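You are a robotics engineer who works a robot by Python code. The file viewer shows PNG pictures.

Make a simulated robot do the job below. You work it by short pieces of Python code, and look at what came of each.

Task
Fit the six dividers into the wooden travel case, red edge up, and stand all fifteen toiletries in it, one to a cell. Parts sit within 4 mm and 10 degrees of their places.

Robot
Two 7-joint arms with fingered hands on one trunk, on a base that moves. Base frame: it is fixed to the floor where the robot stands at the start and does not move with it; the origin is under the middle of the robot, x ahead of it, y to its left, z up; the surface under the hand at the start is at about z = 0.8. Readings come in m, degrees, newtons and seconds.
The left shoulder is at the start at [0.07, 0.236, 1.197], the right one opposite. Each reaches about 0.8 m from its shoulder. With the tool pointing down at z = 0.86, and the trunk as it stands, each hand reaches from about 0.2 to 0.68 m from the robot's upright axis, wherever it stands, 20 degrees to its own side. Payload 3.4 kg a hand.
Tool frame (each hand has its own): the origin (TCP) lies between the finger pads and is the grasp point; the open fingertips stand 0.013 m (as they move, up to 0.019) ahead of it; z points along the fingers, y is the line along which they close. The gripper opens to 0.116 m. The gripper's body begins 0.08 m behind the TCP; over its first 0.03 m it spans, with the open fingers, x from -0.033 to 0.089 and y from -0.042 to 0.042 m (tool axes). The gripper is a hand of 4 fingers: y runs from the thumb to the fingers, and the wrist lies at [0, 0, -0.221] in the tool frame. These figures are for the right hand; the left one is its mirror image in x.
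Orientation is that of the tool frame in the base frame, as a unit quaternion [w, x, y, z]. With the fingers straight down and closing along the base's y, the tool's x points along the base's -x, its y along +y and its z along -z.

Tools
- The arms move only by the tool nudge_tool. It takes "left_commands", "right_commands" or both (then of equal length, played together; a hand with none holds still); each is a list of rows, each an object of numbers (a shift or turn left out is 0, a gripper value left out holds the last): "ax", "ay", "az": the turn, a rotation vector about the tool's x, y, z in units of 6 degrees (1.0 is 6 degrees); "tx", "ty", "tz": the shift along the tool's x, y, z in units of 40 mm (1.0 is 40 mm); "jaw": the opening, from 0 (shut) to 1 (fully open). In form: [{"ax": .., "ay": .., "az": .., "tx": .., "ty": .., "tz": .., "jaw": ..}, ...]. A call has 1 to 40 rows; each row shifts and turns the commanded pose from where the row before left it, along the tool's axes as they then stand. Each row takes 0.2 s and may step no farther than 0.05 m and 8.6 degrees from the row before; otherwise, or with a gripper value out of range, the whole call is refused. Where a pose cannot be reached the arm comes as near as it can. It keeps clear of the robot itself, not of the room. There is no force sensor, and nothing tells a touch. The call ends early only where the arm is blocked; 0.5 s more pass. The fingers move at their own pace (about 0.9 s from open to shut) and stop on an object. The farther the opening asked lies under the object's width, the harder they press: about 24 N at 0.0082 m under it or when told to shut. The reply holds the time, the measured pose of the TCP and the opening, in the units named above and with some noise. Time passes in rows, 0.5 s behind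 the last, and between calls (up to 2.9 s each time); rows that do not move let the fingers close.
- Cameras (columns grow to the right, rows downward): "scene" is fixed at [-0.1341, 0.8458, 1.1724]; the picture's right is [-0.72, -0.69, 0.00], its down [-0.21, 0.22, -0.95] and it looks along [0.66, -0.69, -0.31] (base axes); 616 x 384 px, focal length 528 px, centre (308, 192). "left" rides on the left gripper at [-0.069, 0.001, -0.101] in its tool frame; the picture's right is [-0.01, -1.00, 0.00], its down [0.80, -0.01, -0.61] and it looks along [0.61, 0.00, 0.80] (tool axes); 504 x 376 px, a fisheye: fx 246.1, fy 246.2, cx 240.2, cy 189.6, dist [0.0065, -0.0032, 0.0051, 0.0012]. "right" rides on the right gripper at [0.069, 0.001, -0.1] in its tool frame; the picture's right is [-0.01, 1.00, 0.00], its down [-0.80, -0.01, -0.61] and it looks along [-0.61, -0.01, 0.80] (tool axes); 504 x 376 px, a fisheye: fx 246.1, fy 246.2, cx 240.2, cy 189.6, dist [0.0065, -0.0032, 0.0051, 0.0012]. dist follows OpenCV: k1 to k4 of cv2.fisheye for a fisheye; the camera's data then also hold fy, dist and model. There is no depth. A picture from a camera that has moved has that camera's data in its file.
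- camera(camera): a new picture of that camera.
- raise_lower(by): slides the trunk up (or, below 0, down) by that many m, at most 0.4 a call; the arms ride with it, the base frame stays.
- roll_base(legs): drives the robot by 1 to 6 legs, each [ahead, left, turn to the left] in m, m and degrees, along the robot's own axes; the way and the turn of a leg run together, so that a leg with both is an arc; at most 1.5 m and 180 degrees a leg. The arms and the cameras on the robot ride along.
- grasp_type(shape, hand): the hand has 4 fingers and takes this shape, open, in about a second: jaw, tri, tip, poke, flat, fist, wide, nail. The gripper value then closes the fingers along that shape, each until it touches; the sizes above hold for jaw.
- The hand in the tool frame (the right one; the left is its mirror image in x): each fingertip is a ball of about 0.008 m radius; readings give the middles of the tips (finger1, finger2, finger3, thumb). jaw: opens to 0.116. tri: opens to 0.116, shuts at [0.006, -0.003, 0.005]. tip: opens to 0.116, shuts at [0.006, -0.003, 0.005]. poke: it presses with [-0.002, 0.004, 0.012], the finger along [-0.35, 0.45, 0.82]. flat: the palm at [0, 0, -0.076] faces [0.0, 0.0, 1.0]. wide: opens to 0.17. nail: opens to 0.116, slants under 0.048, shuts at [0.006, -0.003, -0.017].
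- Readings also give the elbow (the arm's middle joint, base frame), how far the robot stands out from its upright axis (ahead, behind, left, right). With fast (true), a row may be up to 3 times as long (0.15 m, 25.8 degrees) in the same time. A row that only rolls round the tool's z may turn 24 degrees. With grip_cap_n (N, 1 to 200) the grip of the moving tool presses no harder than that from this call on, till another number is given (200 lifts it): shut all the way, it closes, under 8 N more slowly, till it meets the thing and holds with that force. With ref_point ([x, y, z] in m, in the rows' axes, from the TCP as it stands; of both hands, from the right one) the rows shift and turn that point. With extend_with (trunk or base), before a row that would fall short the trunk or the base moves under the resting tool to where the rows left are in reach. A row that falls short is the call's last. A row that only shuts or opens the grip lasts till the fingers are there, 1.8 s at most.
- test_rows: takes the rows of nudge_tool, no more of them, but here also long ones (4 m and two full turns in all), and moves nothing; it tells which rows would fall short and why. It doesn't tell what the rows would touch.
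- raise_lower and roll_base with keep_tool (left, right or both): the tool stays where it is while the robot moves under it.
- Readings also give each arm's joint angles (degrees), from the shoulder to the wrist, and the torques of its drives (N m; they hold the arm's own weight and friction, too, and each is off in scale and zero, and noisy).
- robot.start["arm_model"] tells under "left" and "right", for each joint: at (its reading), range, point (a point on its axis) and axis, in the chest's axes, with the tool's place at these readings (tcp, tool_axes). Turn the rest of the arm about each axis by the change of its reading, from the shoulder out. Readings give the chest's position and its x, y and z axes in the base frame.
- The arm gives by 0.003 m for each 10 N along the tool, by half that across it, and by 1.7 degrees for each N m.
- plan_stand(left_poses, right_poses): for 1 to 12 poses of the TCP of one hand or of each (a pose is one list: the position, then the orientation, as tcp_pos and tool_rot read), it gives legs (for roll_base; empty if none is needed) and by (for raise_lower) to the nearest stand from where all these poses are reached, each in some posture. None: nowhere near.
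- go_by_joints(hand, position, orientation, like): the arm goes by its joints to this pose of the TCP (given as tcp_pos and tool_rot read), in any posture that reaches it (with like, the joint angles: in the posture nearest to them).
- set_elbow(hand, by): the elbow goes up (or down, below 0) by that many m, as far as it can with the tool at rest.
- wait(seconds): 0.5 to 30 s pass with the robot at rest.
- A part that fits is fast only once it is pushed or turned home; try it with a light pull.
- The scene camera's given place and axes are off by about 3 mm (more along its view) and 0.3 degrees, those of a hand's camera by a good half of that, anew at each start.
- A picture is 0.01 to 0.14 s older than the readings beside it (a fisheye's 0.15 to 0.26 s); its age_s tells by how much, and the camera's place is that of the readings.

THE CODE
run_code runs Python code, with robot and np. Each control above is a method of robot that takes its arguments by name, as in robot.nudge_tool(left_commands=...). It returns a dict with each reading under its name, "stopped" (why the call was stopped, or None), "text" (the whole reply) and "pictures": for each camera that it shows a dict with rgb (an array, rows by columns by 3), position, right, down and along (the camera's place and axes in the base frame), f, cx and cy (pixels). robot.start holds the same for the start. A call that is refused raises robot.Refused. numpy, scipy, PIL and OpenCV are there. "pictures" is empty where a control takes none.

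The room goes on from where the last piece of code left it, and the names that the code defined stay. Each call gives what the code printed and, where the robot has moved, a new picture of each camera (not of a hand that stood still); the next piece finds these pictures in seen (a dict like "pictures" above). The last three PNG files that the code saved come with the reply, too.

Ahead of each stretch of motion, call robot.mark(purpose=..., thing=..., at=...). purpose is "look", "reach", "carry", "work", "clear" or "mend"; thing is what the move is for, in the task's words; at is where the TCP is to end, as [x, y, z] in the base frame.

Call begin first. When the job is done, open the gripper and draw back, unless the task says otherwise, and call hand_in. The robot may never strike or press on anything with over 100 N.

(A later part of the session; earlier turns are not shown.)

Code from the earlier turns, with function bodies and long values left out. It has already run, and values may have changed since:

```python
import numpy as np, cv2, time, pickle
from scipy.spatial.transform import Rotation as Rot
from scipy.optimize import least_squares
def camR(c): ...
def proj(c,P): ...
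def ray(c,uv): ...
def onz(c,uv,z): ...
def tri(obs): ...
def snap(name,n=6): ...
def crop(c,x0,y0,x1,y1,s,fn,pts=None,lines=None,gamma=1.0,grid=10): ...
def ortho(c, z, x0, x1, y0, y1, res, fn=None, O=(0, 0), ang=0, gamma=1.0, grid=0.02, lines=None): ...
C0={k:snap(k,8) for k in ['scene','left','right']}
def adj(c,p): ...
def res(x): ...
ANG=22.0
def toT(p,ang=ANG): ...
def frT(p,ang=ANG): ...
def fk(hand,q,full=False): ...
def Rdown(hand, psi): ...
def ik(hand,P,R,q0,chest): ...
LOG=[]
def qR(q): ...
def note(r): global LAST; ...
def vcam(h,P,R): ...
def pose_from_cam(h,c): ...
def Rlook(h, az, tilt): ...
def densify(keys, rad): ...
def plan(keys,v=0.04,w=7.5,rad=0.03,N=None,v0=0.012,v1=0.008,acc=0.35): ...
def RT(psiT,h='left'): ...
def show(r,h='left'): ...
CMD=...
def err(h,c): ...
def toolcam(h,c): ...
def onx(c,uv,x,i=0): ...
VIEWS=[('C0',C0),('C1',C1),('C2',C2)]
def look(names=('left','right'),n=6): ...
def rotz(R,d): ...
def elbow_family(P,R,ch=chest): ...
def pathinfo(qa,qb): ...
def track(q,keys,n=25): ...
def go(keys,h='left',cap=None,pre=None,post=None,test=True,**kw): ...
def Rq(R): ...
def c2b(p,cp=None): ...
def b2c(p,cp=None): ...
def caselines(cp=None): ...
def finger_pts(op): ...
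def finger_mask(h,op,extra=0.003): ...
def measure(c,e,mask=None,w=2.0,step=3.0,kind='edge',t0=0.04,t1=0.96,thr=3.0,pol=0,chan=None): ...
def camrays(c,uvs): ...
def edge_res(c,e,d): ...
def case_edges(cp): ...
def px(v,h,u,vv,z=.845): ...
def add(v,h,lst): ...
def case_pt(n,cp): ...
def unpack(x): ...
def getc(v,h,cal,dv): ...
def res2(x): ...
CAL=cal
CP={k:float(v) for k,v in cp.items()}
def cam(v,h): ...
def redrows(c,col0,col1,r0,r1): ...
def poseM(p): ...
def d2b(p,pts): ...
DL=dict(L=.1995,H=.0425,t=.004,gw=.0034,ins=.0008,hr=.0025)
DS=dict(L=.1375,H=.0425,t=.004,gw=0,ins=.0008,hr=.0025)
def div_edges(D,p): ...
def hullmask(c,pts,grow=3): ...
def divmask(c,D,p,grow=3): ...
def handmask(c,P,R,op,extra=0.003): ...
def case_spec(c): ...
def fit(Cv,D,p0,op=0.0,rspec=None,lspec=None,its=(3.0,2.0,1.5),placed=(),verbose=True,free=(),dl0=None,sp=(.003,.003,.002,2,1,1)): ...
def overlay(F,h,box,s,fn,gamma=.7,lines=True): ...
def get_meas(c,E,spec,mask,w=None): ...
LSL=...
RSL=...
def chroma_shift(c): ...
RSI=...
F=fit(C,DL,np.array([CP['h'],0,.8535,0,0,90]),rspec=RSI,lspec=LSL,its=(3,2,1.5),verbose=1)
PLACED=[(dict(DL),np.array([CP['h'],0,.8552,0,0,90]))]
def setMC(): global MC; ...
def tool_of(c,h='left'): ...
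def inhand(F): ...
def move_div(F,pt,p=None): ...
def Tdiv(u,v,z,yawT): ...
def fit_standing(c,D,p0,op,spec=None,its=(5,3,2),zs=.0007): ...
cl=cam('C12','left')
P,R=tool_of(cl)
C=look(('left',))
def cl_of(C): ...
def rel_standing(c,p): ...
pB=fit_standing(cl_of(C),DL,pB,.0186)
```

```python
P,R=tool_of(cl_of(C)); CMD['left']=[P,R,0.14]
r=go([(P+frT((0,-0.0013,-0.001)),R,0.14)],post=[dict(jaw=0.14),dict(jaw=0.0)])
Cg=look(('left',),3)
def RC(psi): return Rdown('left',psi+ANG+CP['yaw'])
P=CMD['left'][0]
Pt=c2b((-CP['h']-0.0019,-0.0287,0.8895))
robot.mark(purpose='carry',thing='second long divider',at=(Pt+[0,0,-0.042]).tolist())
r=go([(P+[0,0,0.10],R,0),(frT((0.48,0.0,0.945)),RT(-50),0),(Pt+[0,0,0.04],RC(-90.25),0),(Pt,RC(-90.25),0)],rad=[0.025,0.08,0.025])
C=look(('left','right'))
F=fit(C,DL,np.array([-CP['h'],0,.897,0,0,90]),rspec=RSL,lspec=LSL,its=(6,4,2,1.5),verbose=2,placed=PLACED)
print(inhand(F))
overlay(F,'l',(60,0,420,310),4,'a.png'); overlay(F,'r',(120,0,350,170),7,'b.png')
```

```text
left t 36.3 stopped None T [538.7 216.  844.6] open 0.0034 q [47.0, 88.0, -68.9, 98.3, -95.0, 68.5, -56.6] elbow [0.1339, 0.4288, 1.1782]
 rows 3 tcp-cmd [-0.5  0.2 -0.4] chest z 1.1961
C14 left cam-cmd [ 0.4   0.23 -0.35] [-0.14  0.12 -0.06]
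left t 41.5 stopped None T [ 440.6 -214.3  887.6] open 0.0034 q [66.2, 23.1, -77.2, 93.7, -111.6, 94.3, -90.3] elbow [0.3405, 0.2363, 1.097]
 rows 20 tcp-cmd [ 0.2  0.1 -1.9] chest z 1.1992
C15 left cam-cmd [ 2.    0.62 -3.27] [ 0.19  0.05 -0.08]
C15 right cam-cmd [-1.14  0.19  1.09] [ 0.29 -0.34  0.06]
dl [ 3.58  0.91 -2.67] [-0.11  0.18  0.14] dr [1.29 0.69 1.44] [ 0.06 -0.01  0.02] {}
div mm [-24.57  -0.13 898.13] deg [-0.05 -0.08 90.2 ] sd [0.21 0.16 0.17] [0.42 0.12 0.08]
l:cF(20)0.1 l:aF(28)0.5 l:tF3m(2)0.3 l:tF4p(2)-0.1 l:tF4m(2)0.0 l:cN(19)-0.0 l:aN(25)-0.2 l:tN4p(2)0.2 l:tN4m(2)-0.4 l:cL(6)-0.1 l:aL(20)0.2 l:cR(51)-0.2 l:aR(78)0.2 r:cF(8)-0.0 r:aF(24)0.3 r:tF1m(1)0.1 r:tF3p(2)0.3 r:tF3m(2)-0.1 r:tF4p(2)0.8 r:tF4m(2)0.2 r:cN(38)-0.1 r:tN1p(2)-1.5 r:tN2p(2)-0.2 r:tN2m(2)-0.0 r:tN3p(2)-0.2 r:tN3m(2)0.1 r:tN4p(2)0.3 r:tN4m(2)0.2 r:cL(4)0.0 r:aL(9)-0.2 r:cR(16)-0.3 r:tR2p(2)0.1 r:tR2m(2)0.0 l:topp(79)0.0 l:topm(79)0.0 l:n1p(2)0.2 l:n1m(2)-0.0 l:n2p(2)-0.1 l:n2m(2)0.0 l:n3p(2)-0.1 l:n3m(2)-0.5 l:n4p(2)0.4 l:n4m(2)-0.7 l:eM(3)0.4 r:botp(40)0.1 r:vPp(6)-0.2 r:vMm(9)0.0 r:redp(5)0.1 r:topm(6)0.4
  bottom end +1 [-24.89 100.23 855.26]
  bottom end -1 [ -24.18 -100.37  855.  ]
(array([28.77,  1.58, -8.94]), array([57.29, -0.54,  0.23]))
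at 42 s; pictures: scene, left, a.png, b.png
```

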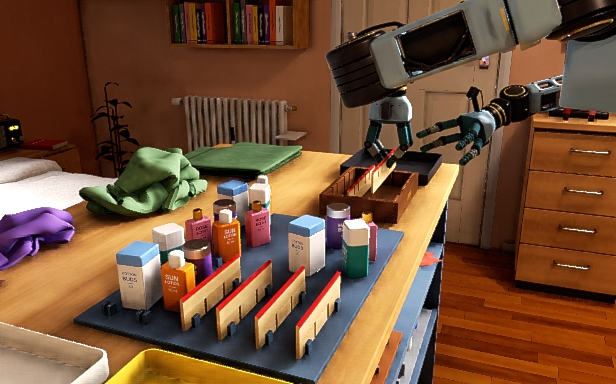

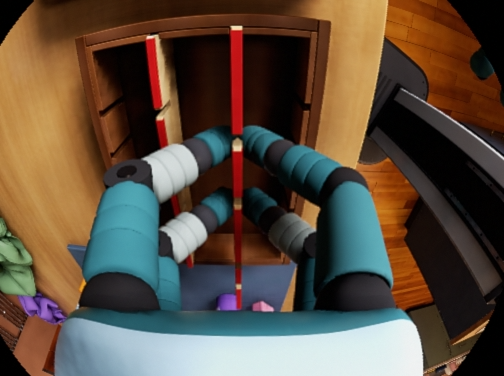

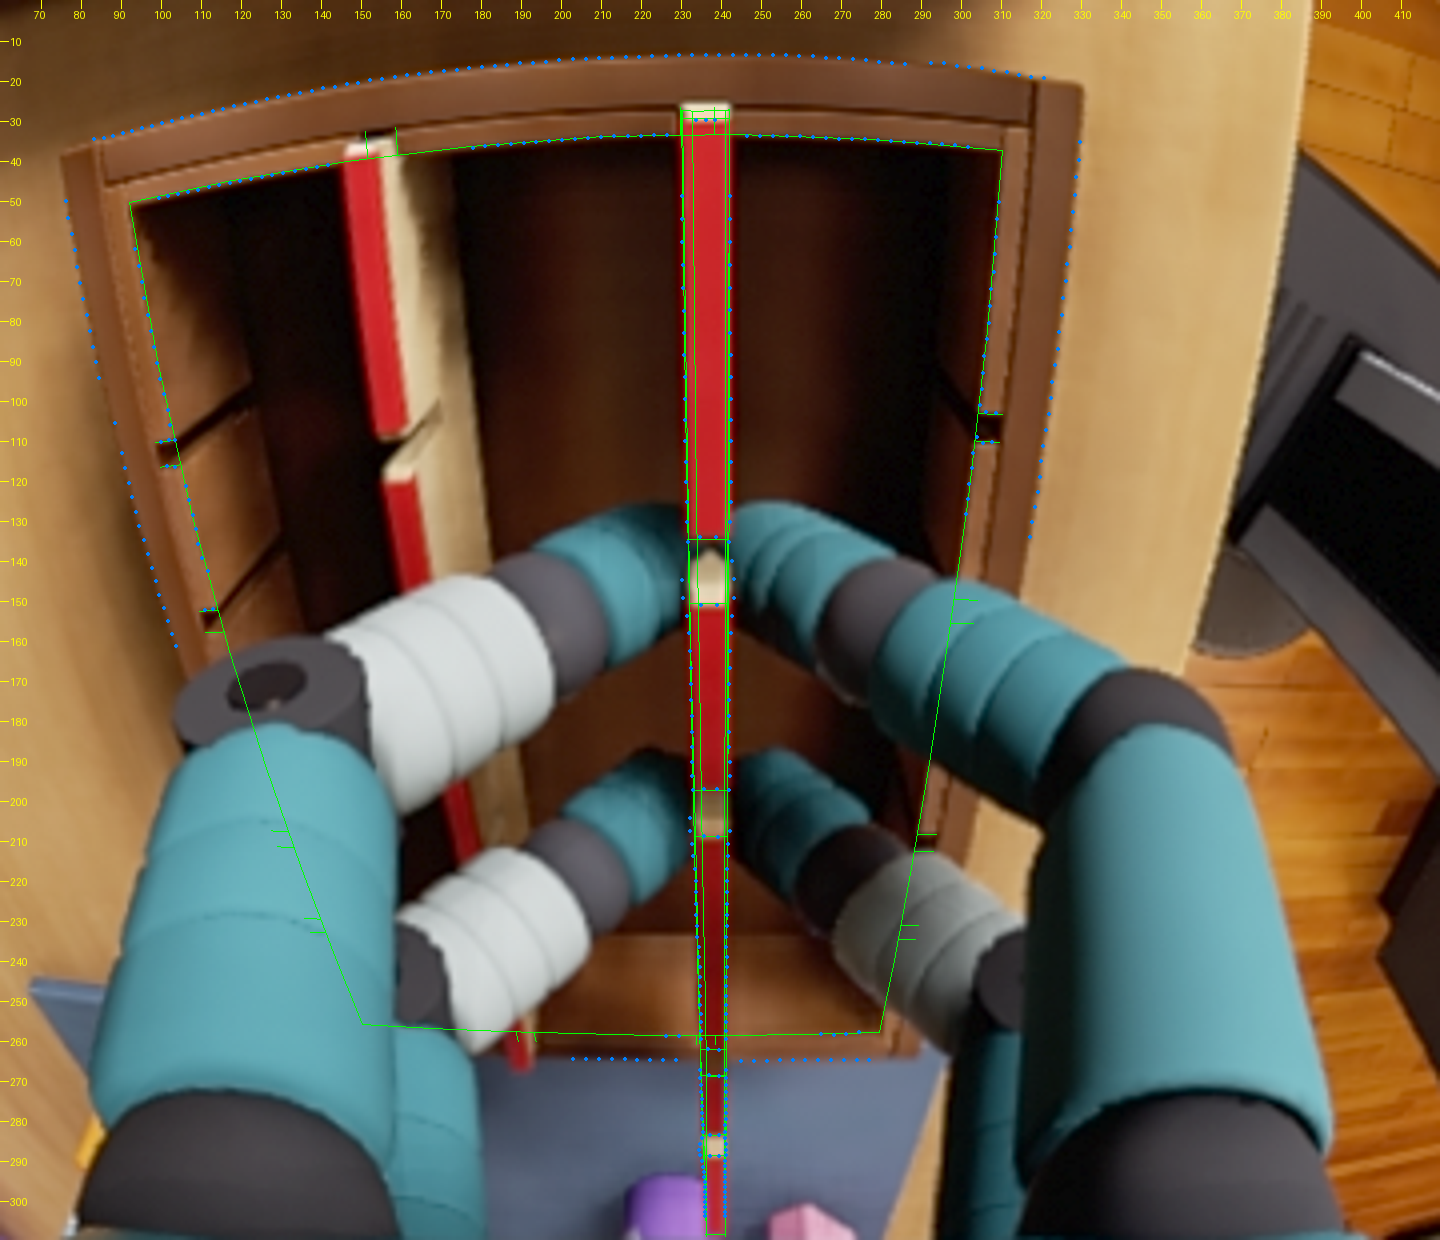

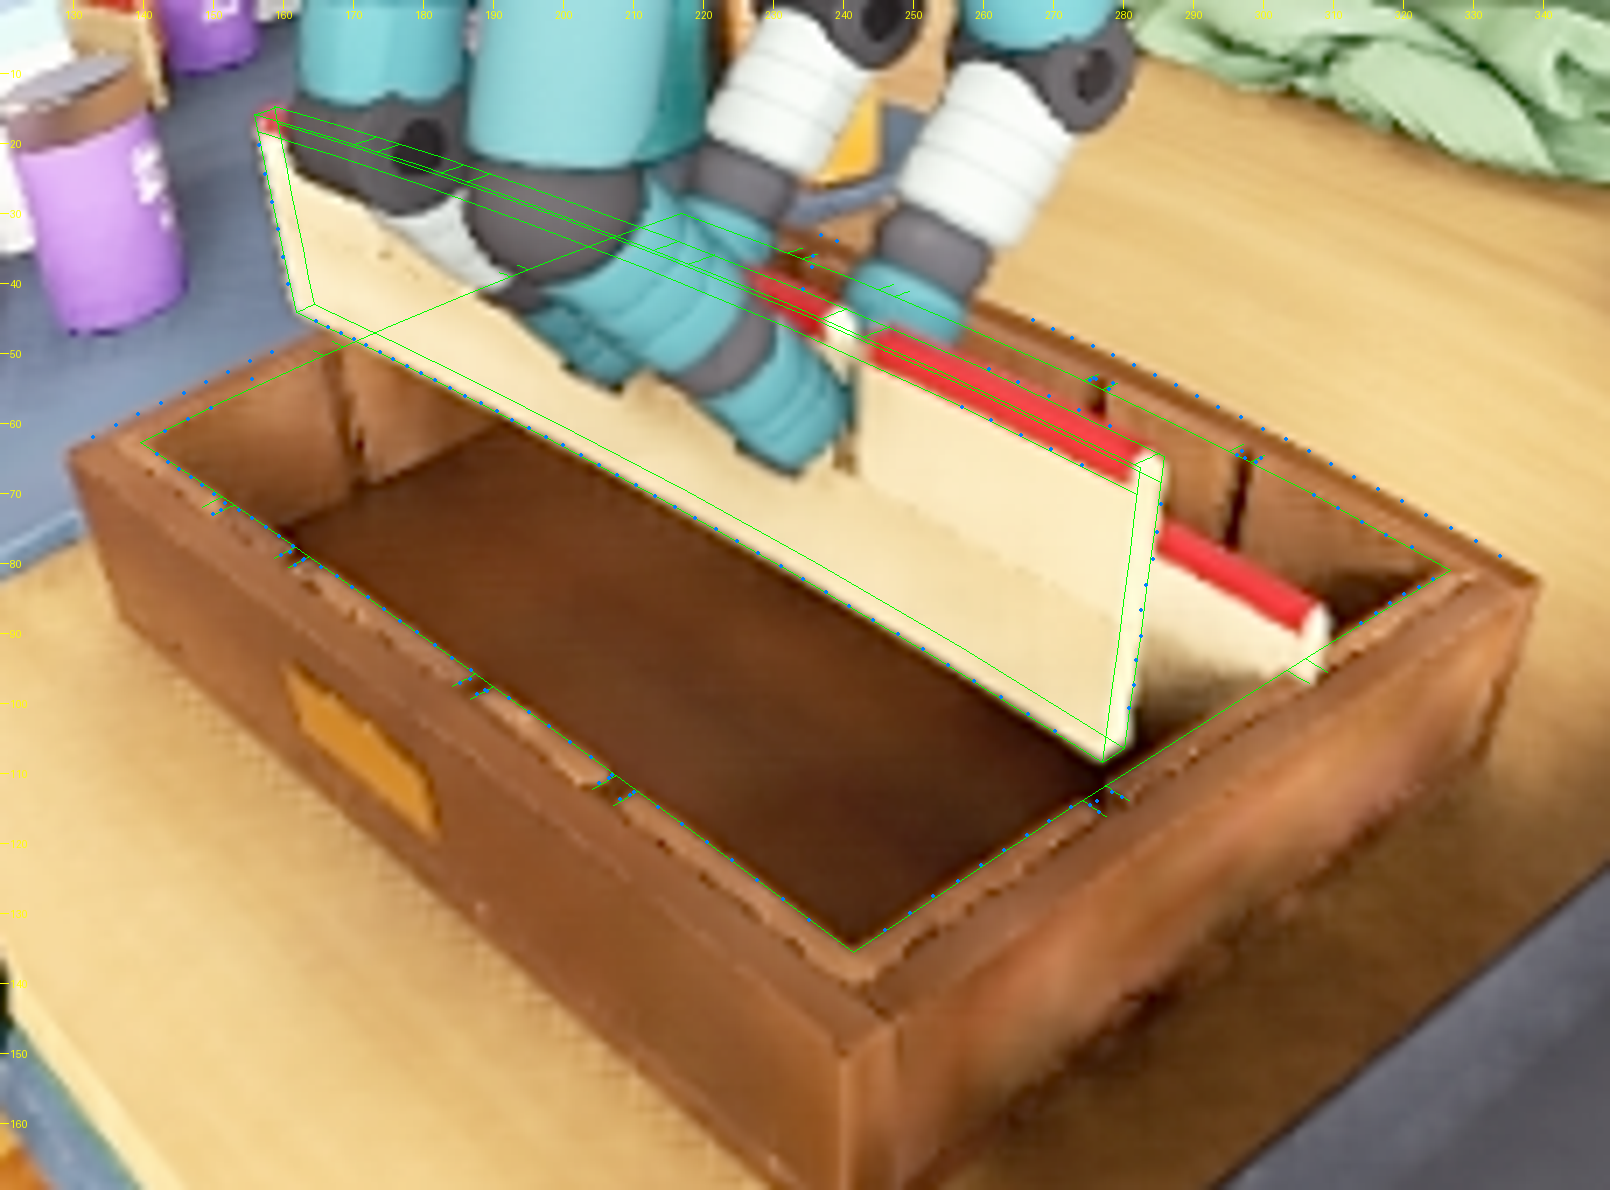

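```python
sigv=np.array([.002]*3+[np.radians(.1)]*3)
V=dict(VIEWS)
for v,z in [('C9',.8905),('C10',.8855)]:
    G=fit(V[v],DL,np.array([CP['h'],0,z,-0.2,0,90]),rspec=RSL,lspec=LSL,its=(3,2,1.5),verbose=1,free=('H','L','hr'),sp=(.003,.003,.002,.05,1,1))
DL.update(H=G['D']['H'],L=G['D']['L'],hr=G['D']['hr']); DS.update(H=DL['H'],hr=DL['hr'],t=DL['t'])
G=fit(V['C11'],DL,np.array([CP['h'],0,.855,-0.2,0,90]),rspec=RSI,lspec=LSL,its=(3,2,1.5),verbose=1)
F=fit(C,DL,F['p'],rspec=RSL,lspec=LSL,its=(6,4,2,1.5),verbose=1,placed=PLACED); print(inhand(F))
c=F['cl']; im=c['rgb'].astype(int)
for row in [27,28,140,144,148,203]: print(row,im[row,227:246,0],im[row,227:246,1])
crop(c,215,15,260,65,16,'a.png',grid=5,gamma=.8); crop(c,215,120,260,170,16,'b.png',grid=5,gamma=.8)
```

```text
dl [ 0.11  1.06 -0.22] [-0.21 -0.08 -0.08] dr [0.44 0.04 0.24] [ 0.03 -0.16  0.06] {'H': np.float64(42.67), 'L': np.float64(201.15), 'hr': np.float64(3.47)}
div mm [ 22.8    0.78 890.36] deg [-0.2  -0.02 90.06] sd [0.19 0.13 0.18] [0.05 0.12 0.08]
  bottom end +1 [ 22.85 101.36 847.71]
  bottom end -1 [ 23.05 -99.78 847.66]
dl [ 0.25  0.41 -0.24] [-0.24 -0.23 -0.18] dr [ 0.13 -0.21  0.16] [ 0.01 -0.13  0.06] {'H': np.float64(42.64), 'L': np.float64(200.87), 'hr': np.float64(3.38)}
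div mm [ 22.82   0.57 885.36] deg [-0.2  -0.07 90.02] sd [0.22 0.12 0.18] [0.05 0.12 0.08]
  bottom end +1 [ 22.93 101.06 842.85]
  bottom end -1 [ 23.01 -99.82 842.59]
dl [-0.14  1.05  0.98] [-0.18 -0.22 -0.15] dr [0.68 0.75 0.02] [ 0.11 -0.05  0.07] {}
div mm [ 22.12   0.53 855.34] deg [-0.93  0.06 89.93] sd [0.17 0.09 0.19] [0.55 0.14 0.08]
  bottom end +1 [ 22.93 100.92 812.6 ]
  bottom end -1 [ 22.69 -99.95 812.81]
dl [ 3.2   0.86 -2.7 ] [-0.13  0.29  0.2 ] dr [1.55 0.98 1.99] [ 0.17 -0.06  0.01] {}
div mm [-24.42  -0.   897.98] deg [ 0.25 -0.19 90.21] sd [0.23 0.17 0.17] [0.44 0.12 0.08]
  bottom end +1 [-24.97 100.57 855.67]
  bottom end -1 [ -24.24 -100.3   855.02]
(array([28.91,  1.59, -8.77]), array([57.29, -0.53,  0.14]))
27 [ 44  40  42 100 179 224 230 228 227 227 227 226 226 232 221 132  67  56  59] [ 14  12  15  75 156 205 212 210 210 209 209 208 209 215 204 110  39  25  26]
28 [ 83  81  51  80 163 225 237 236 235 235 235 234 235 238 228 150  97  95  98] [ 47  46  16  44 127 192 208 207 205 205 205 204 206 210 196 116  59  55  57]
140 [ 15  13  10  12  15  40  82 122 142 155 160 157 146 122  86  45  16  13  19] [ 44  36  31  29  26  42  74 106 120 130 134 131 123 106  78  49  33  40  49]
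144 [ 27  23  18   6  31 101 162 174 174 172 171 172 177 186 158  93  28  14  15] [ 68  59  46  23  33  90 142 150 149 148 148 148 153 162 137  81  29  28  34]
148 [ 33  28  20   7  31 100 175 221 220 215 213 213 220 234 188 111  42  19   4] [ 78  67  47  17  21  77 147 197 199 196 194 194 196 199 139  63  15  14   8]
203 [  9   6   4   4   3  12  50  94 103 100  98  97  98  98  64  28   6   2   1] [38 28 20 15  8  8 34 68 74 69 68 67 68 70 42 14  0  0  1]
at 42 s; pictures: a.png, b.png
```

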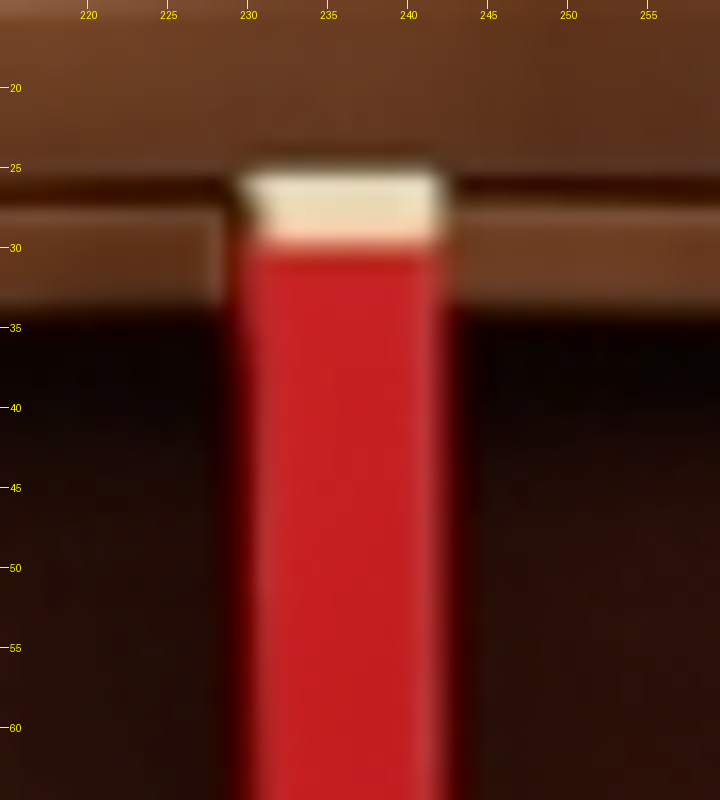

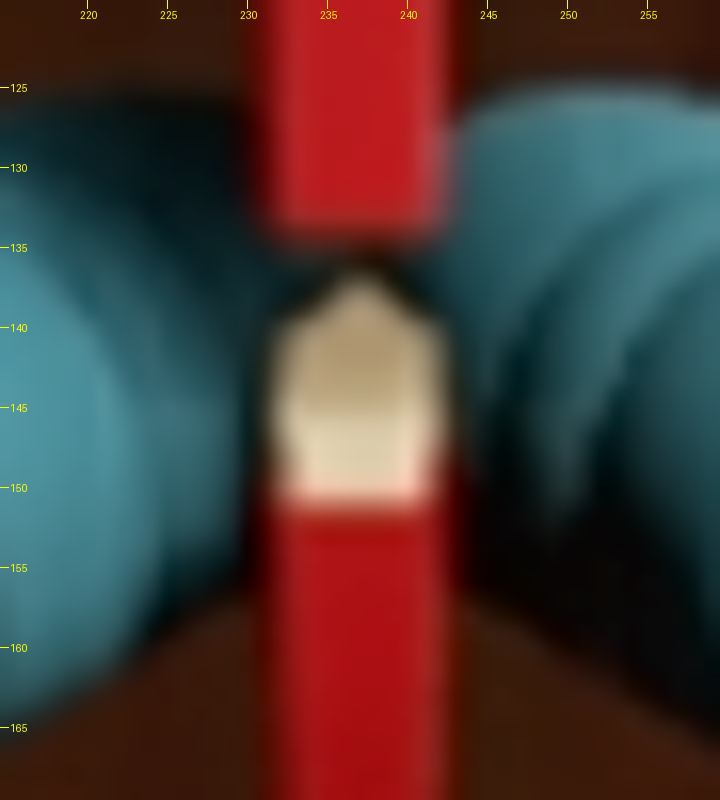

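```python
def step_to(F,pt,p=None,then=None,**kw):
    (Pa,Ra),(Pb,Rb)=move_div(F,np.array(pt,float),p); CMD['left']=[Pa,Ra,0.0]
    keys=[(Pb,Rb,0)]+([(Pb+[0,0,then],Rb,0)] if then else [])
    return go(keys,**kw)
r=step_to(F,[-.0221,0,.8903,0,0,90],v=0.006,v0=0.004,v1=0.003)
C=look(('left','right'))
F=fit(C,DL,np.array([-.0221,0,.8903,0,0,90]),rspec=RSL,lspec=LSL,its=(5,3,2,1.5),verbose=1,placed=PLACED); print(inhand(F))
overlay(F,'l',(130,10,330,70),8,'a.png',lines=False); overlay(F,'r',(140,10,320,140),8,'b.png',lines=False)
```

```text
left t 42.4 stopped None T [ 442.6 -213.7  881.1] open 0.0033 q [65.7, 23.4, -77.4, 93.3, -112.2, 93.2, -90.7] elbow [0.3439, 0.236, 1.0943]
 rows 2 tcp-cmd [ 1.8  0.9 -0.4] chest z 1.1992
C16 left cam-cmd [1.85 2.05 0.66] [-0.19 -0.26  0.25]
C16 right cam-cmd [-1.16  0.19  1.08] [ 0.29 -0.33  0.06]
dl [ 2.19 -0.16 -1.5 ] [-0.06 -0.01  0.07] dr [1.61 0.68 1.17] [ 0.06 -0.07  0.02] {}
div mm [-22.52   0.26 892.85] deg [ 0.32  0.46 90.14] sd [0.18 0.2  0.2 ] [0.42 0.12 0.08]
  bottom end +1 [-23.01 100.35 849.4 ]
  bottom end -1 [ -22.51 -100.52  851.03]
(array([28.07,  1.59, -9.57]), array([57.29, -0.49,  0.46]))
at 42 s; pictures: scene, left, a.png, b.png
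```

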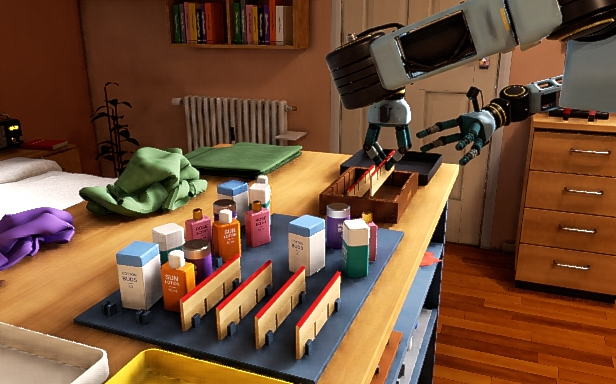

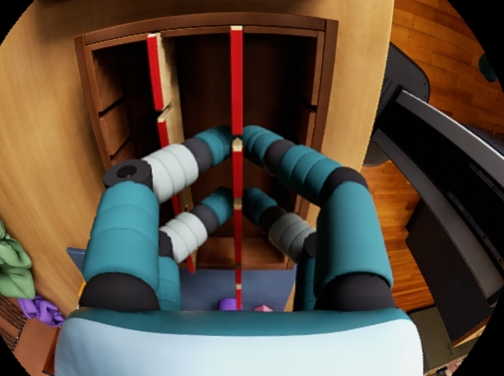

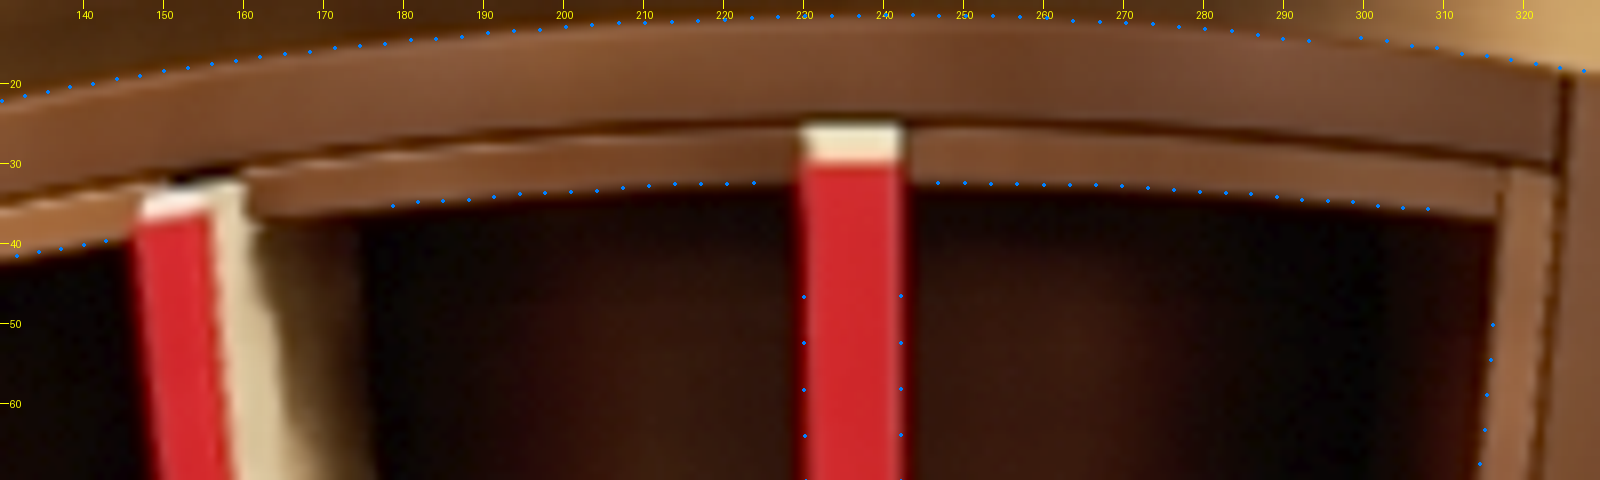

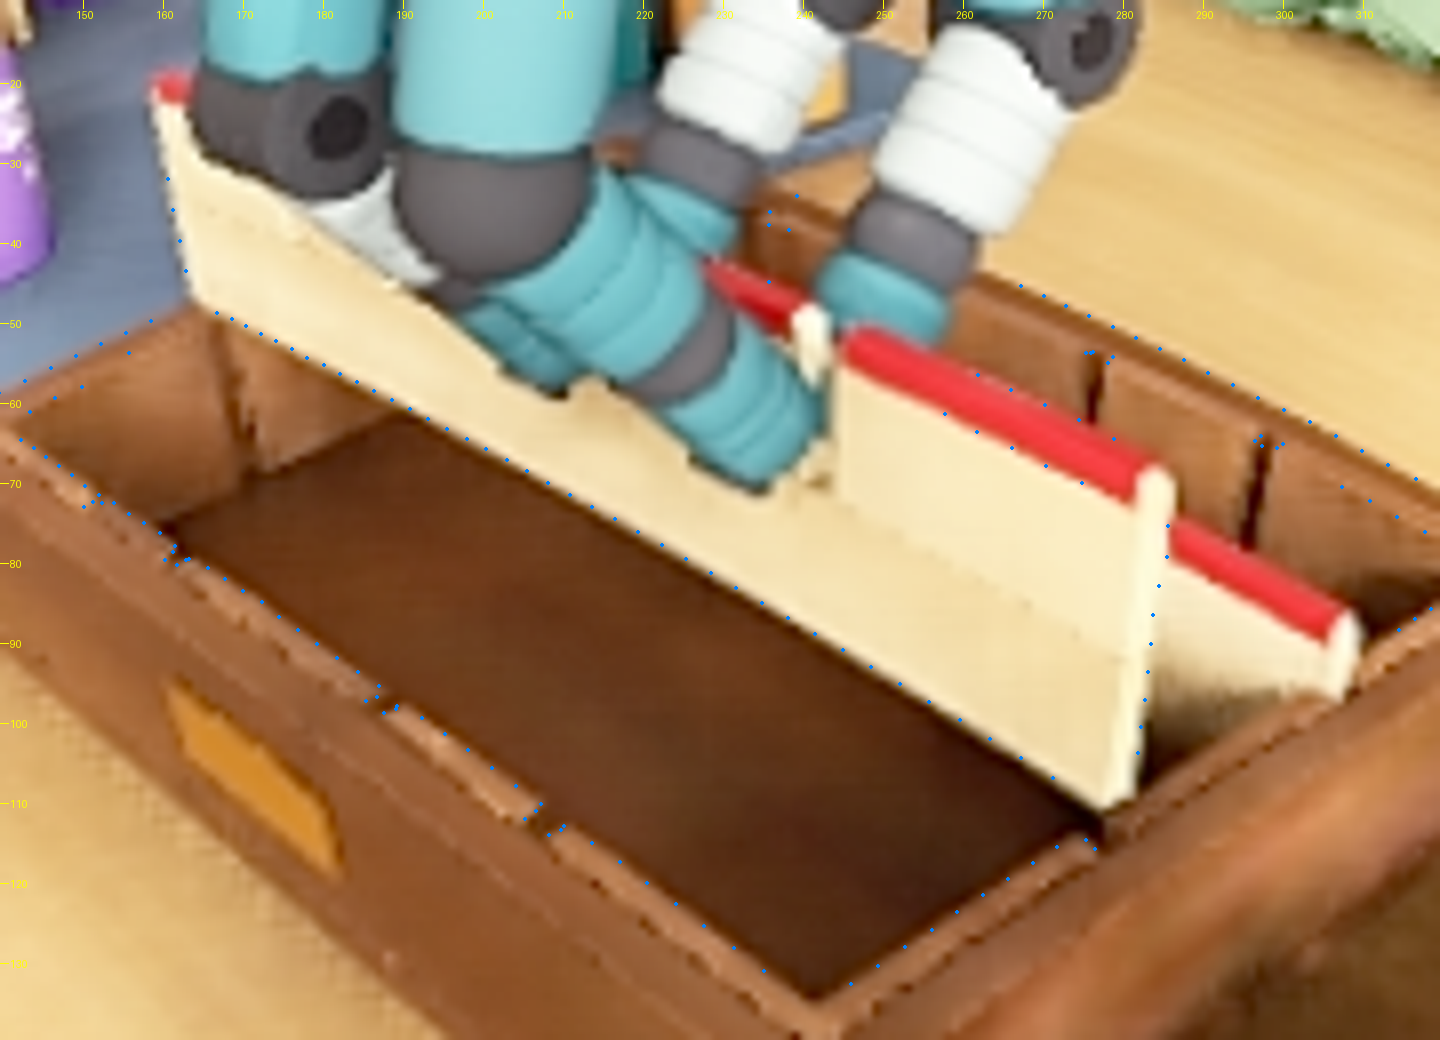

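```python
p=F['p'].copy(); p[4]=0.2; p[2]-=.0004; p[3]=0.2
r=step_to(F,[-.0222,0.0002,.8895,0,0,90],p=p,then=-0.005,N=4,rad=0)
C=look(('left','right'))
F=fit(C,DL,np.array([-.0221,0,.885,0,0,90]),rspec=RSL,lspec=LSL,its=(4,3,2,1.5),verbose=1,placed=PLACED); print(inhand(F)); print([l['left_joint torques'] for l in LOG[-3:]])
overlay(F,'l',(130,10,330,70),8,'a.png',lines=False); overlay(F,'r',(140,10,320,140),8,'b.png',lines=False)
```

```text
left t 43.5 stopped None T [ 442.9 -215.3  873.4] open 0.003 q [65.3, 22.9, -78.2, 92.6, -113.0, 92.5, -91.1] elbow [0.342, 0.2376, 1.0948]
 rows 4 tcp-cmd [ 2.1 -1.8 -1.8] chest z 1.1992
C17 left cam-cmd [ 1.7  -0.71 -2.48] [ 0.01 -0.04 -0.18]
C17 right cam-cmd [-1.15  0.18  1.08] [ 0.29 -0.34  0.06]
dl [ 0.99  1.56 -1.89] [-0.01  0.16  0.05] dr [1.36 1.54 2.52] [ 0.31 -0.07  0.06] {}
div mm [-21.87   0.29 884.26] deg [-0.71 -0.66 89.97] sd [0.18 0.16 0.19] [0.43 0.13 0.08]
  bottom end +1 [-21.3  101.21 842.77]
  bottom end -1 [-21.39 -99.65 840.47]
(array([28.78,  1.49, -8.94]), array([57.29, -0.59, -0.44]))
[[16.57, -0.75, 3.96, 2.3, -0.03, -0.07, -0.06], [16.6, -1.76, 3.87, 1.9, -0.1, -0.08, -0.05], [16.7, -1.33, 3.85, 2.21, -0.12, -0.16, -0.04]]
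at 44 s; pictures: scene, left, a.png, b.png
```

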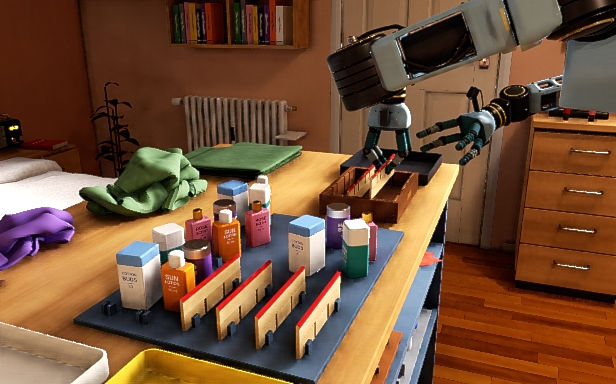

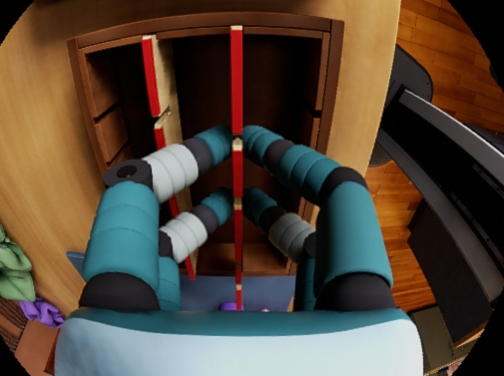

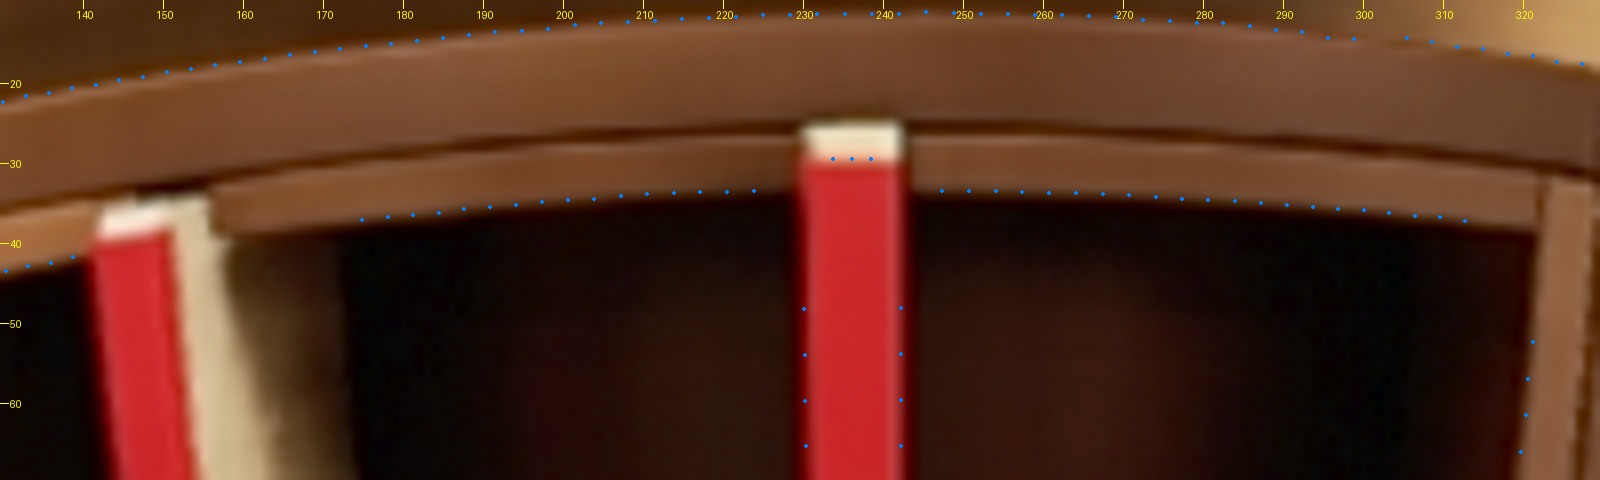

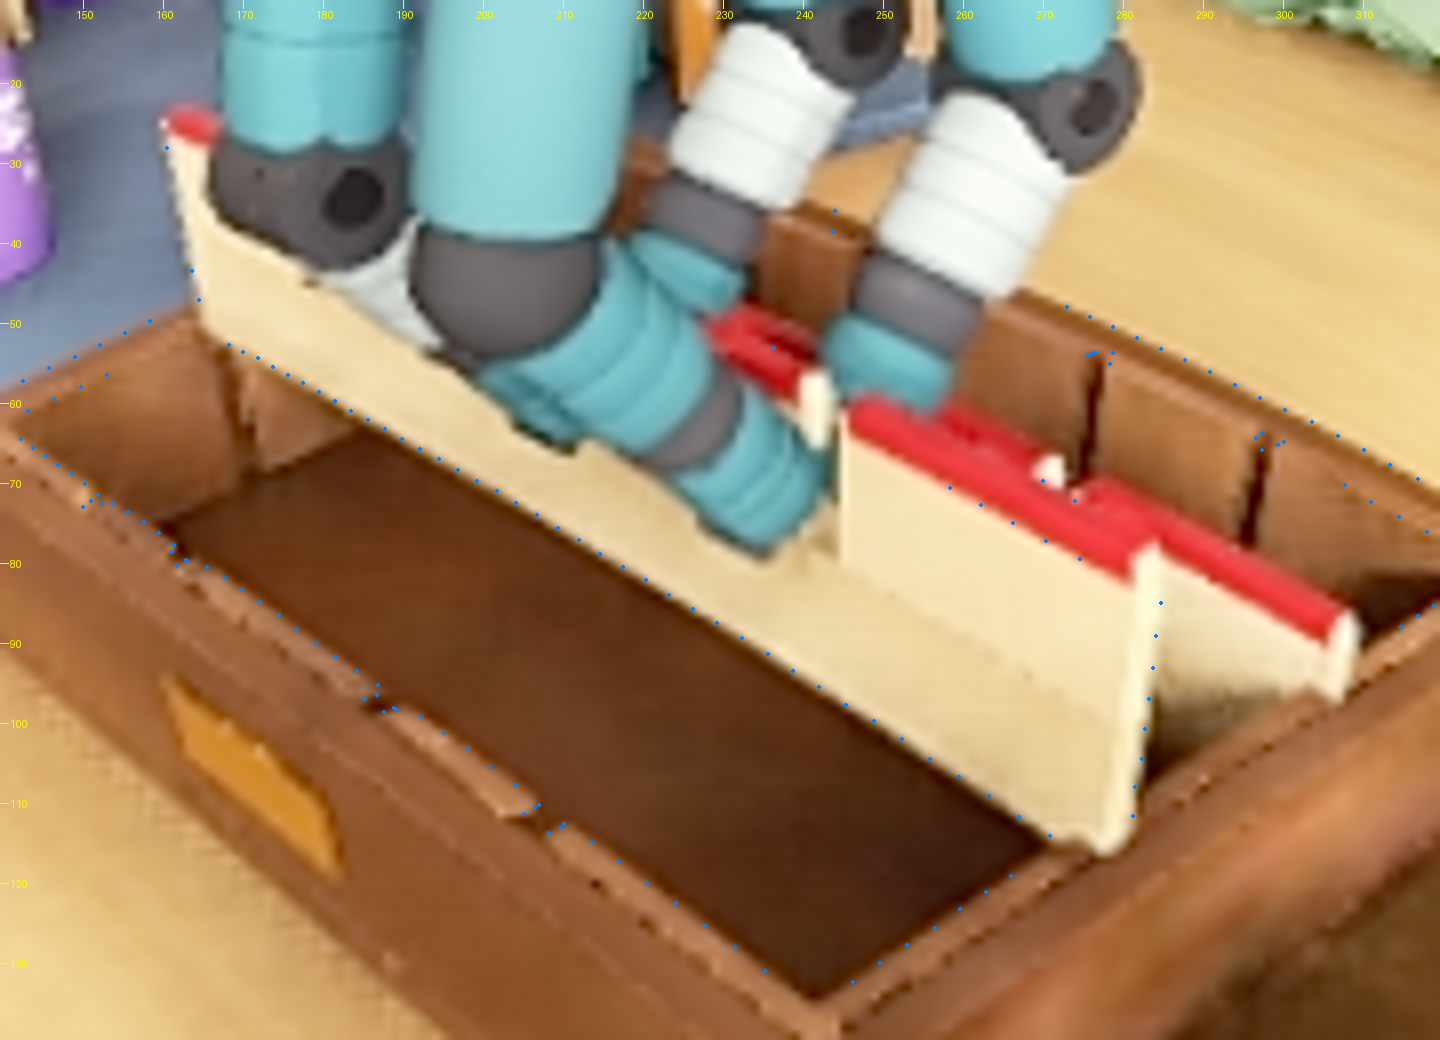

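```python
P,R=tool_of(F['cl']); CMD['left']=[P,R,0.0]
robot.mark(purpose='work',thing='second long divider',at=(P+[0,0,-0.031]).tolist())
r=go([(P+frT((-0.0002,0,-0.031)),R,0)],v=0.007,v0=0.005,v1=0.003)
C=look(('left','right'))
F=fit(C,DL,np.array([-.0221,0,.855,0,0,90]),rspec=RSI,lspec=LSL,its=(4,3,2,1.5),verbose=1,placed=PLACED); print(inhand(F)); print([l['left_joint torques'] for l in LOG[-3:]])
overlay(F,'l',(30,0,420,300),4,'a.png',lines=False); overlay(F,'r',(120,0,350,170),7,'b.png',lines=False)
```

```text
left t 45.0 stopped None T [ 442.5 -214.4  844.5] open 0.003 q [63.1, 22.5, -80.1, 90.1, -115.1, 89.1, -92.1] elbow [0.3392, 0.2343, 1.0835]
 rows 6 tcp-cmd [ 1.6 -0.3  0.3] chest z 1.1979
C18 left cam-cmd [2.37 0.31 1.04] [-0.1  -0.2  -0.04]
C18 right cam-cmd [-1.65  0.18  1.29] [ 0.28 -0.36  0.06]
dl [-1.24 -1.18 -0.41] [-0.87  0.34  0.22] dr [1.21 0.87 1.5 ] [ 0.07 -0.01  0.08] {}
div mm [-19.32   0.77 855.44] deg [ 1.97 -1.44 90.08] sd [0.24 0.15 0.19] [0.65 0.14 0.1 ]
  bottom end +1 [-20.92 102.24 815.36]
  bottom end -1 [-20.65 -98.57 810.32]
(array([28.75,  1.35, -8.99]), array([57.29, -0.7 , -0.44]))
[[16.6, -1.76, 3.87, 1.9, -0.1, -0.08, -0.05], [16.7, -1.33, 3.85, 2.21, -0.12, -0.16, -0.04], [14.71, -0.27, 3.08, 1.75, -0.42, -0.26, -0.04]]
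at 45 s; pictures: scene, left, a.png, b.png
```

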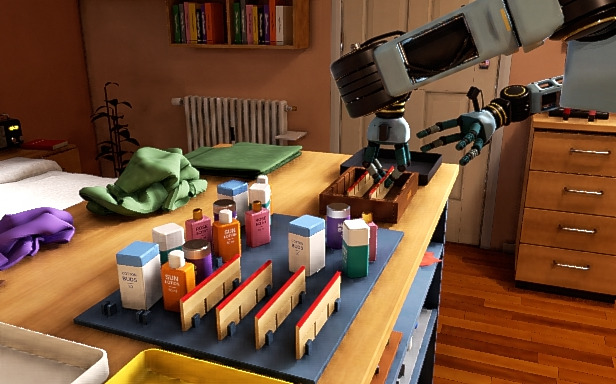

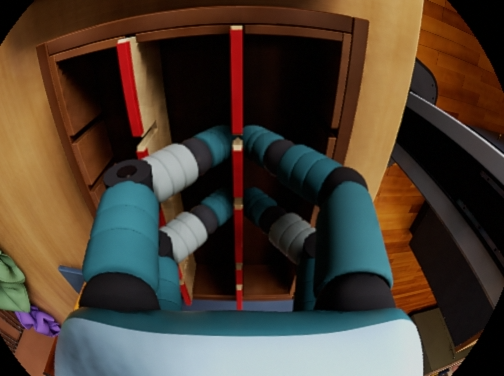

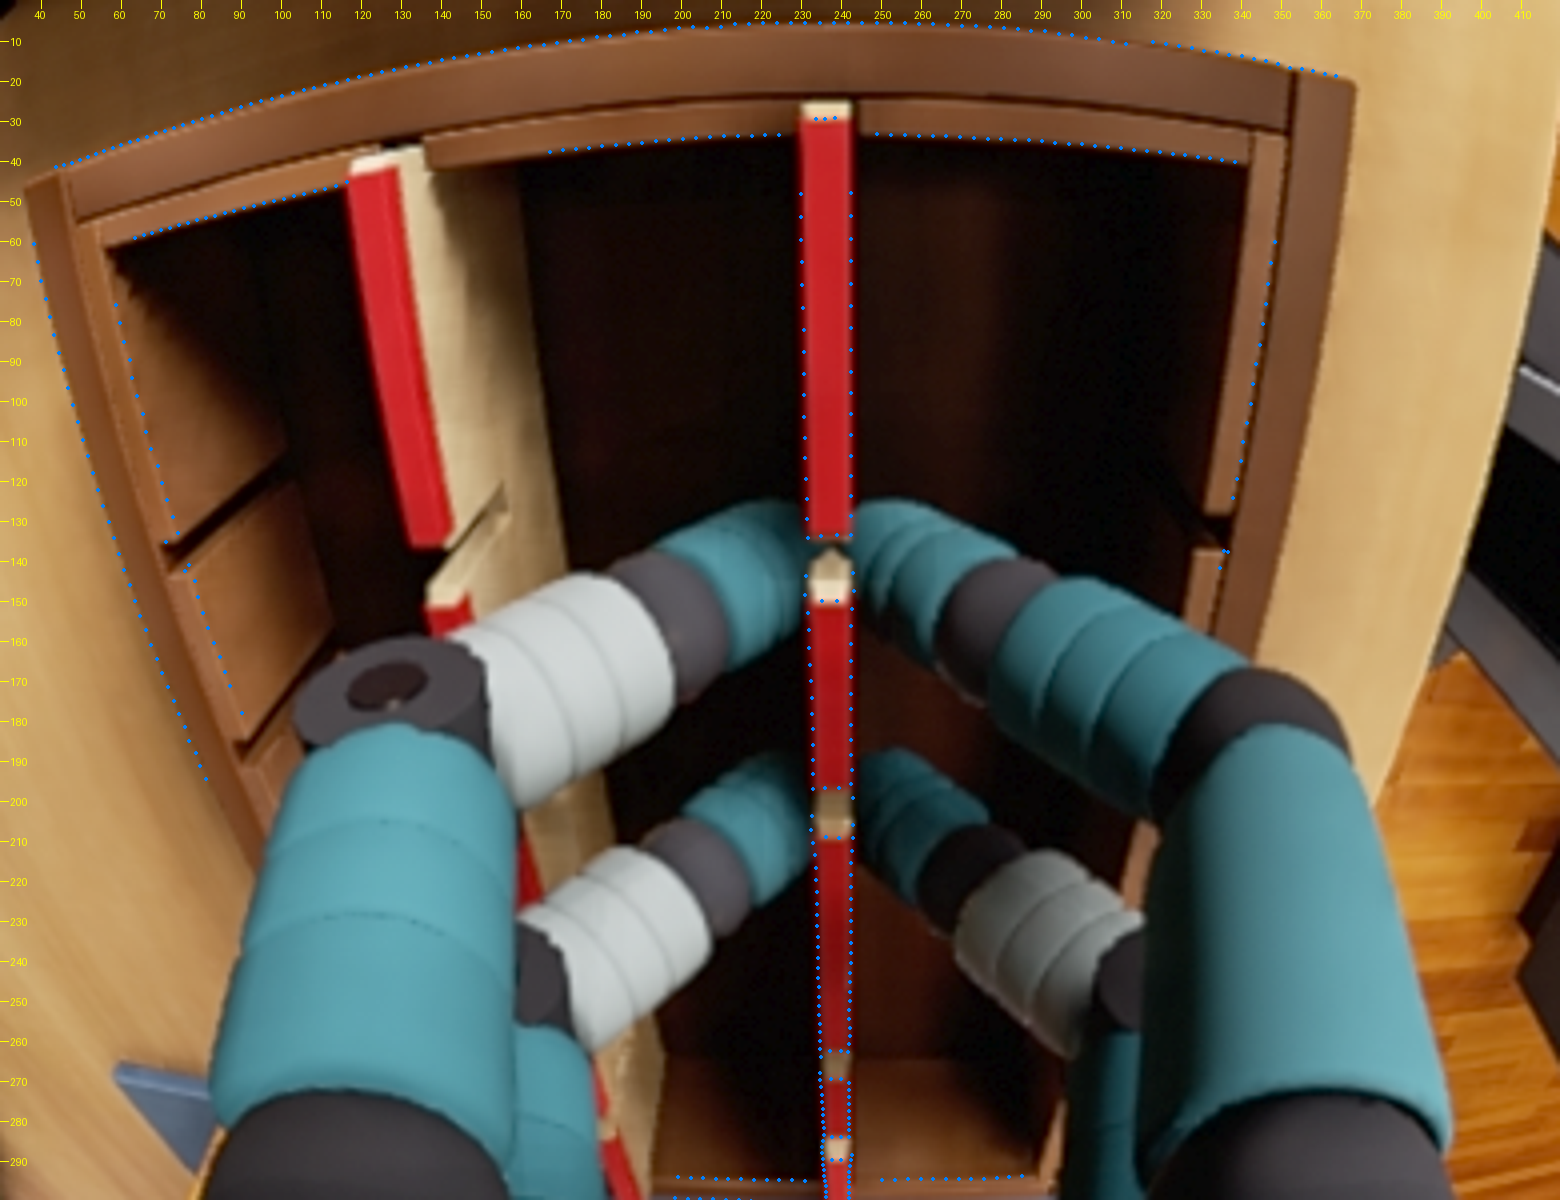

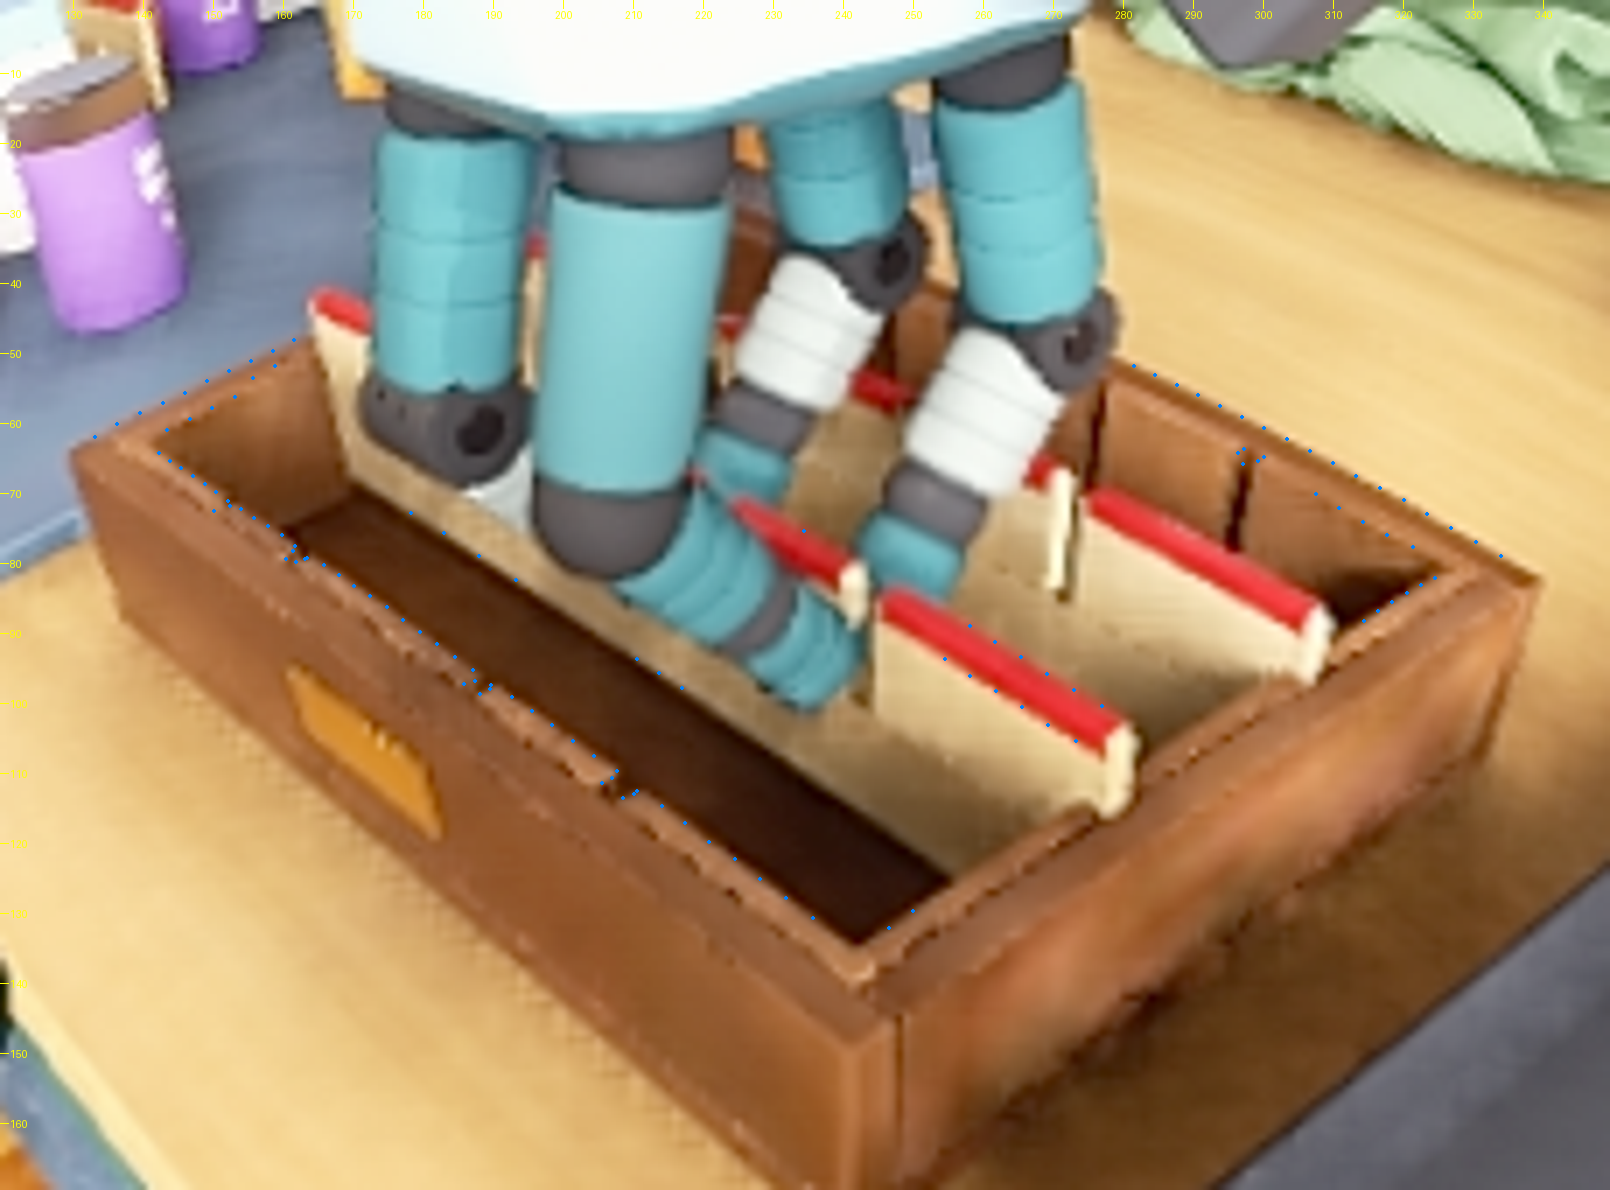

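```python
P,R=pose_from_cam('left',C['left']); CMD['left']=[P,R,0.0]; print(toT(P))
def longrows(keys):
    rows=[]
    for (p0,r0,j0),(p1,r1,j1) in zip(keys[:-1],keys[1:]):
        t=r0.T@(p1-p0)/0.04; a=np.degrees(Rot.from_matrix(r0.T@r1).as_rotvec())/6
        rows.append(dict(tx=float(t[0]),ty=float(t[1]),tz=float(t[2]),ax=float(a[0]),ay=float(a[1]),az=float(a[2])))
    return rows
def trip(pts): 
    keys=[tuple(CMD['left'])]+[(frT(p),RT(psi),0) for p,psi in pts]
    return robot.test_rows(left_commands=longrows(keys))['text'].split('\nleft fingertips')[0]
for us in [.391,.441,.491,.541]:
    print(us,trip([((.442,-.215,.93),-89),((.44,.05,.935),0),((us,.3335,.93),90),((us,.3335,.85),90),((us,.3335,.94),90),((.47,.1,.94),45),((.487,-.125,.93),0),((.487,-.125,.85),0),((.487,-.24,.93),0)]))
```

```text
[ 0.4433 -0.2138  0.8452]
0.391 every row is in reach
0.441 every row is in reach
0.491 every row is in reach
0.541 every row is in reach
at 45 s; pictures: scene
```

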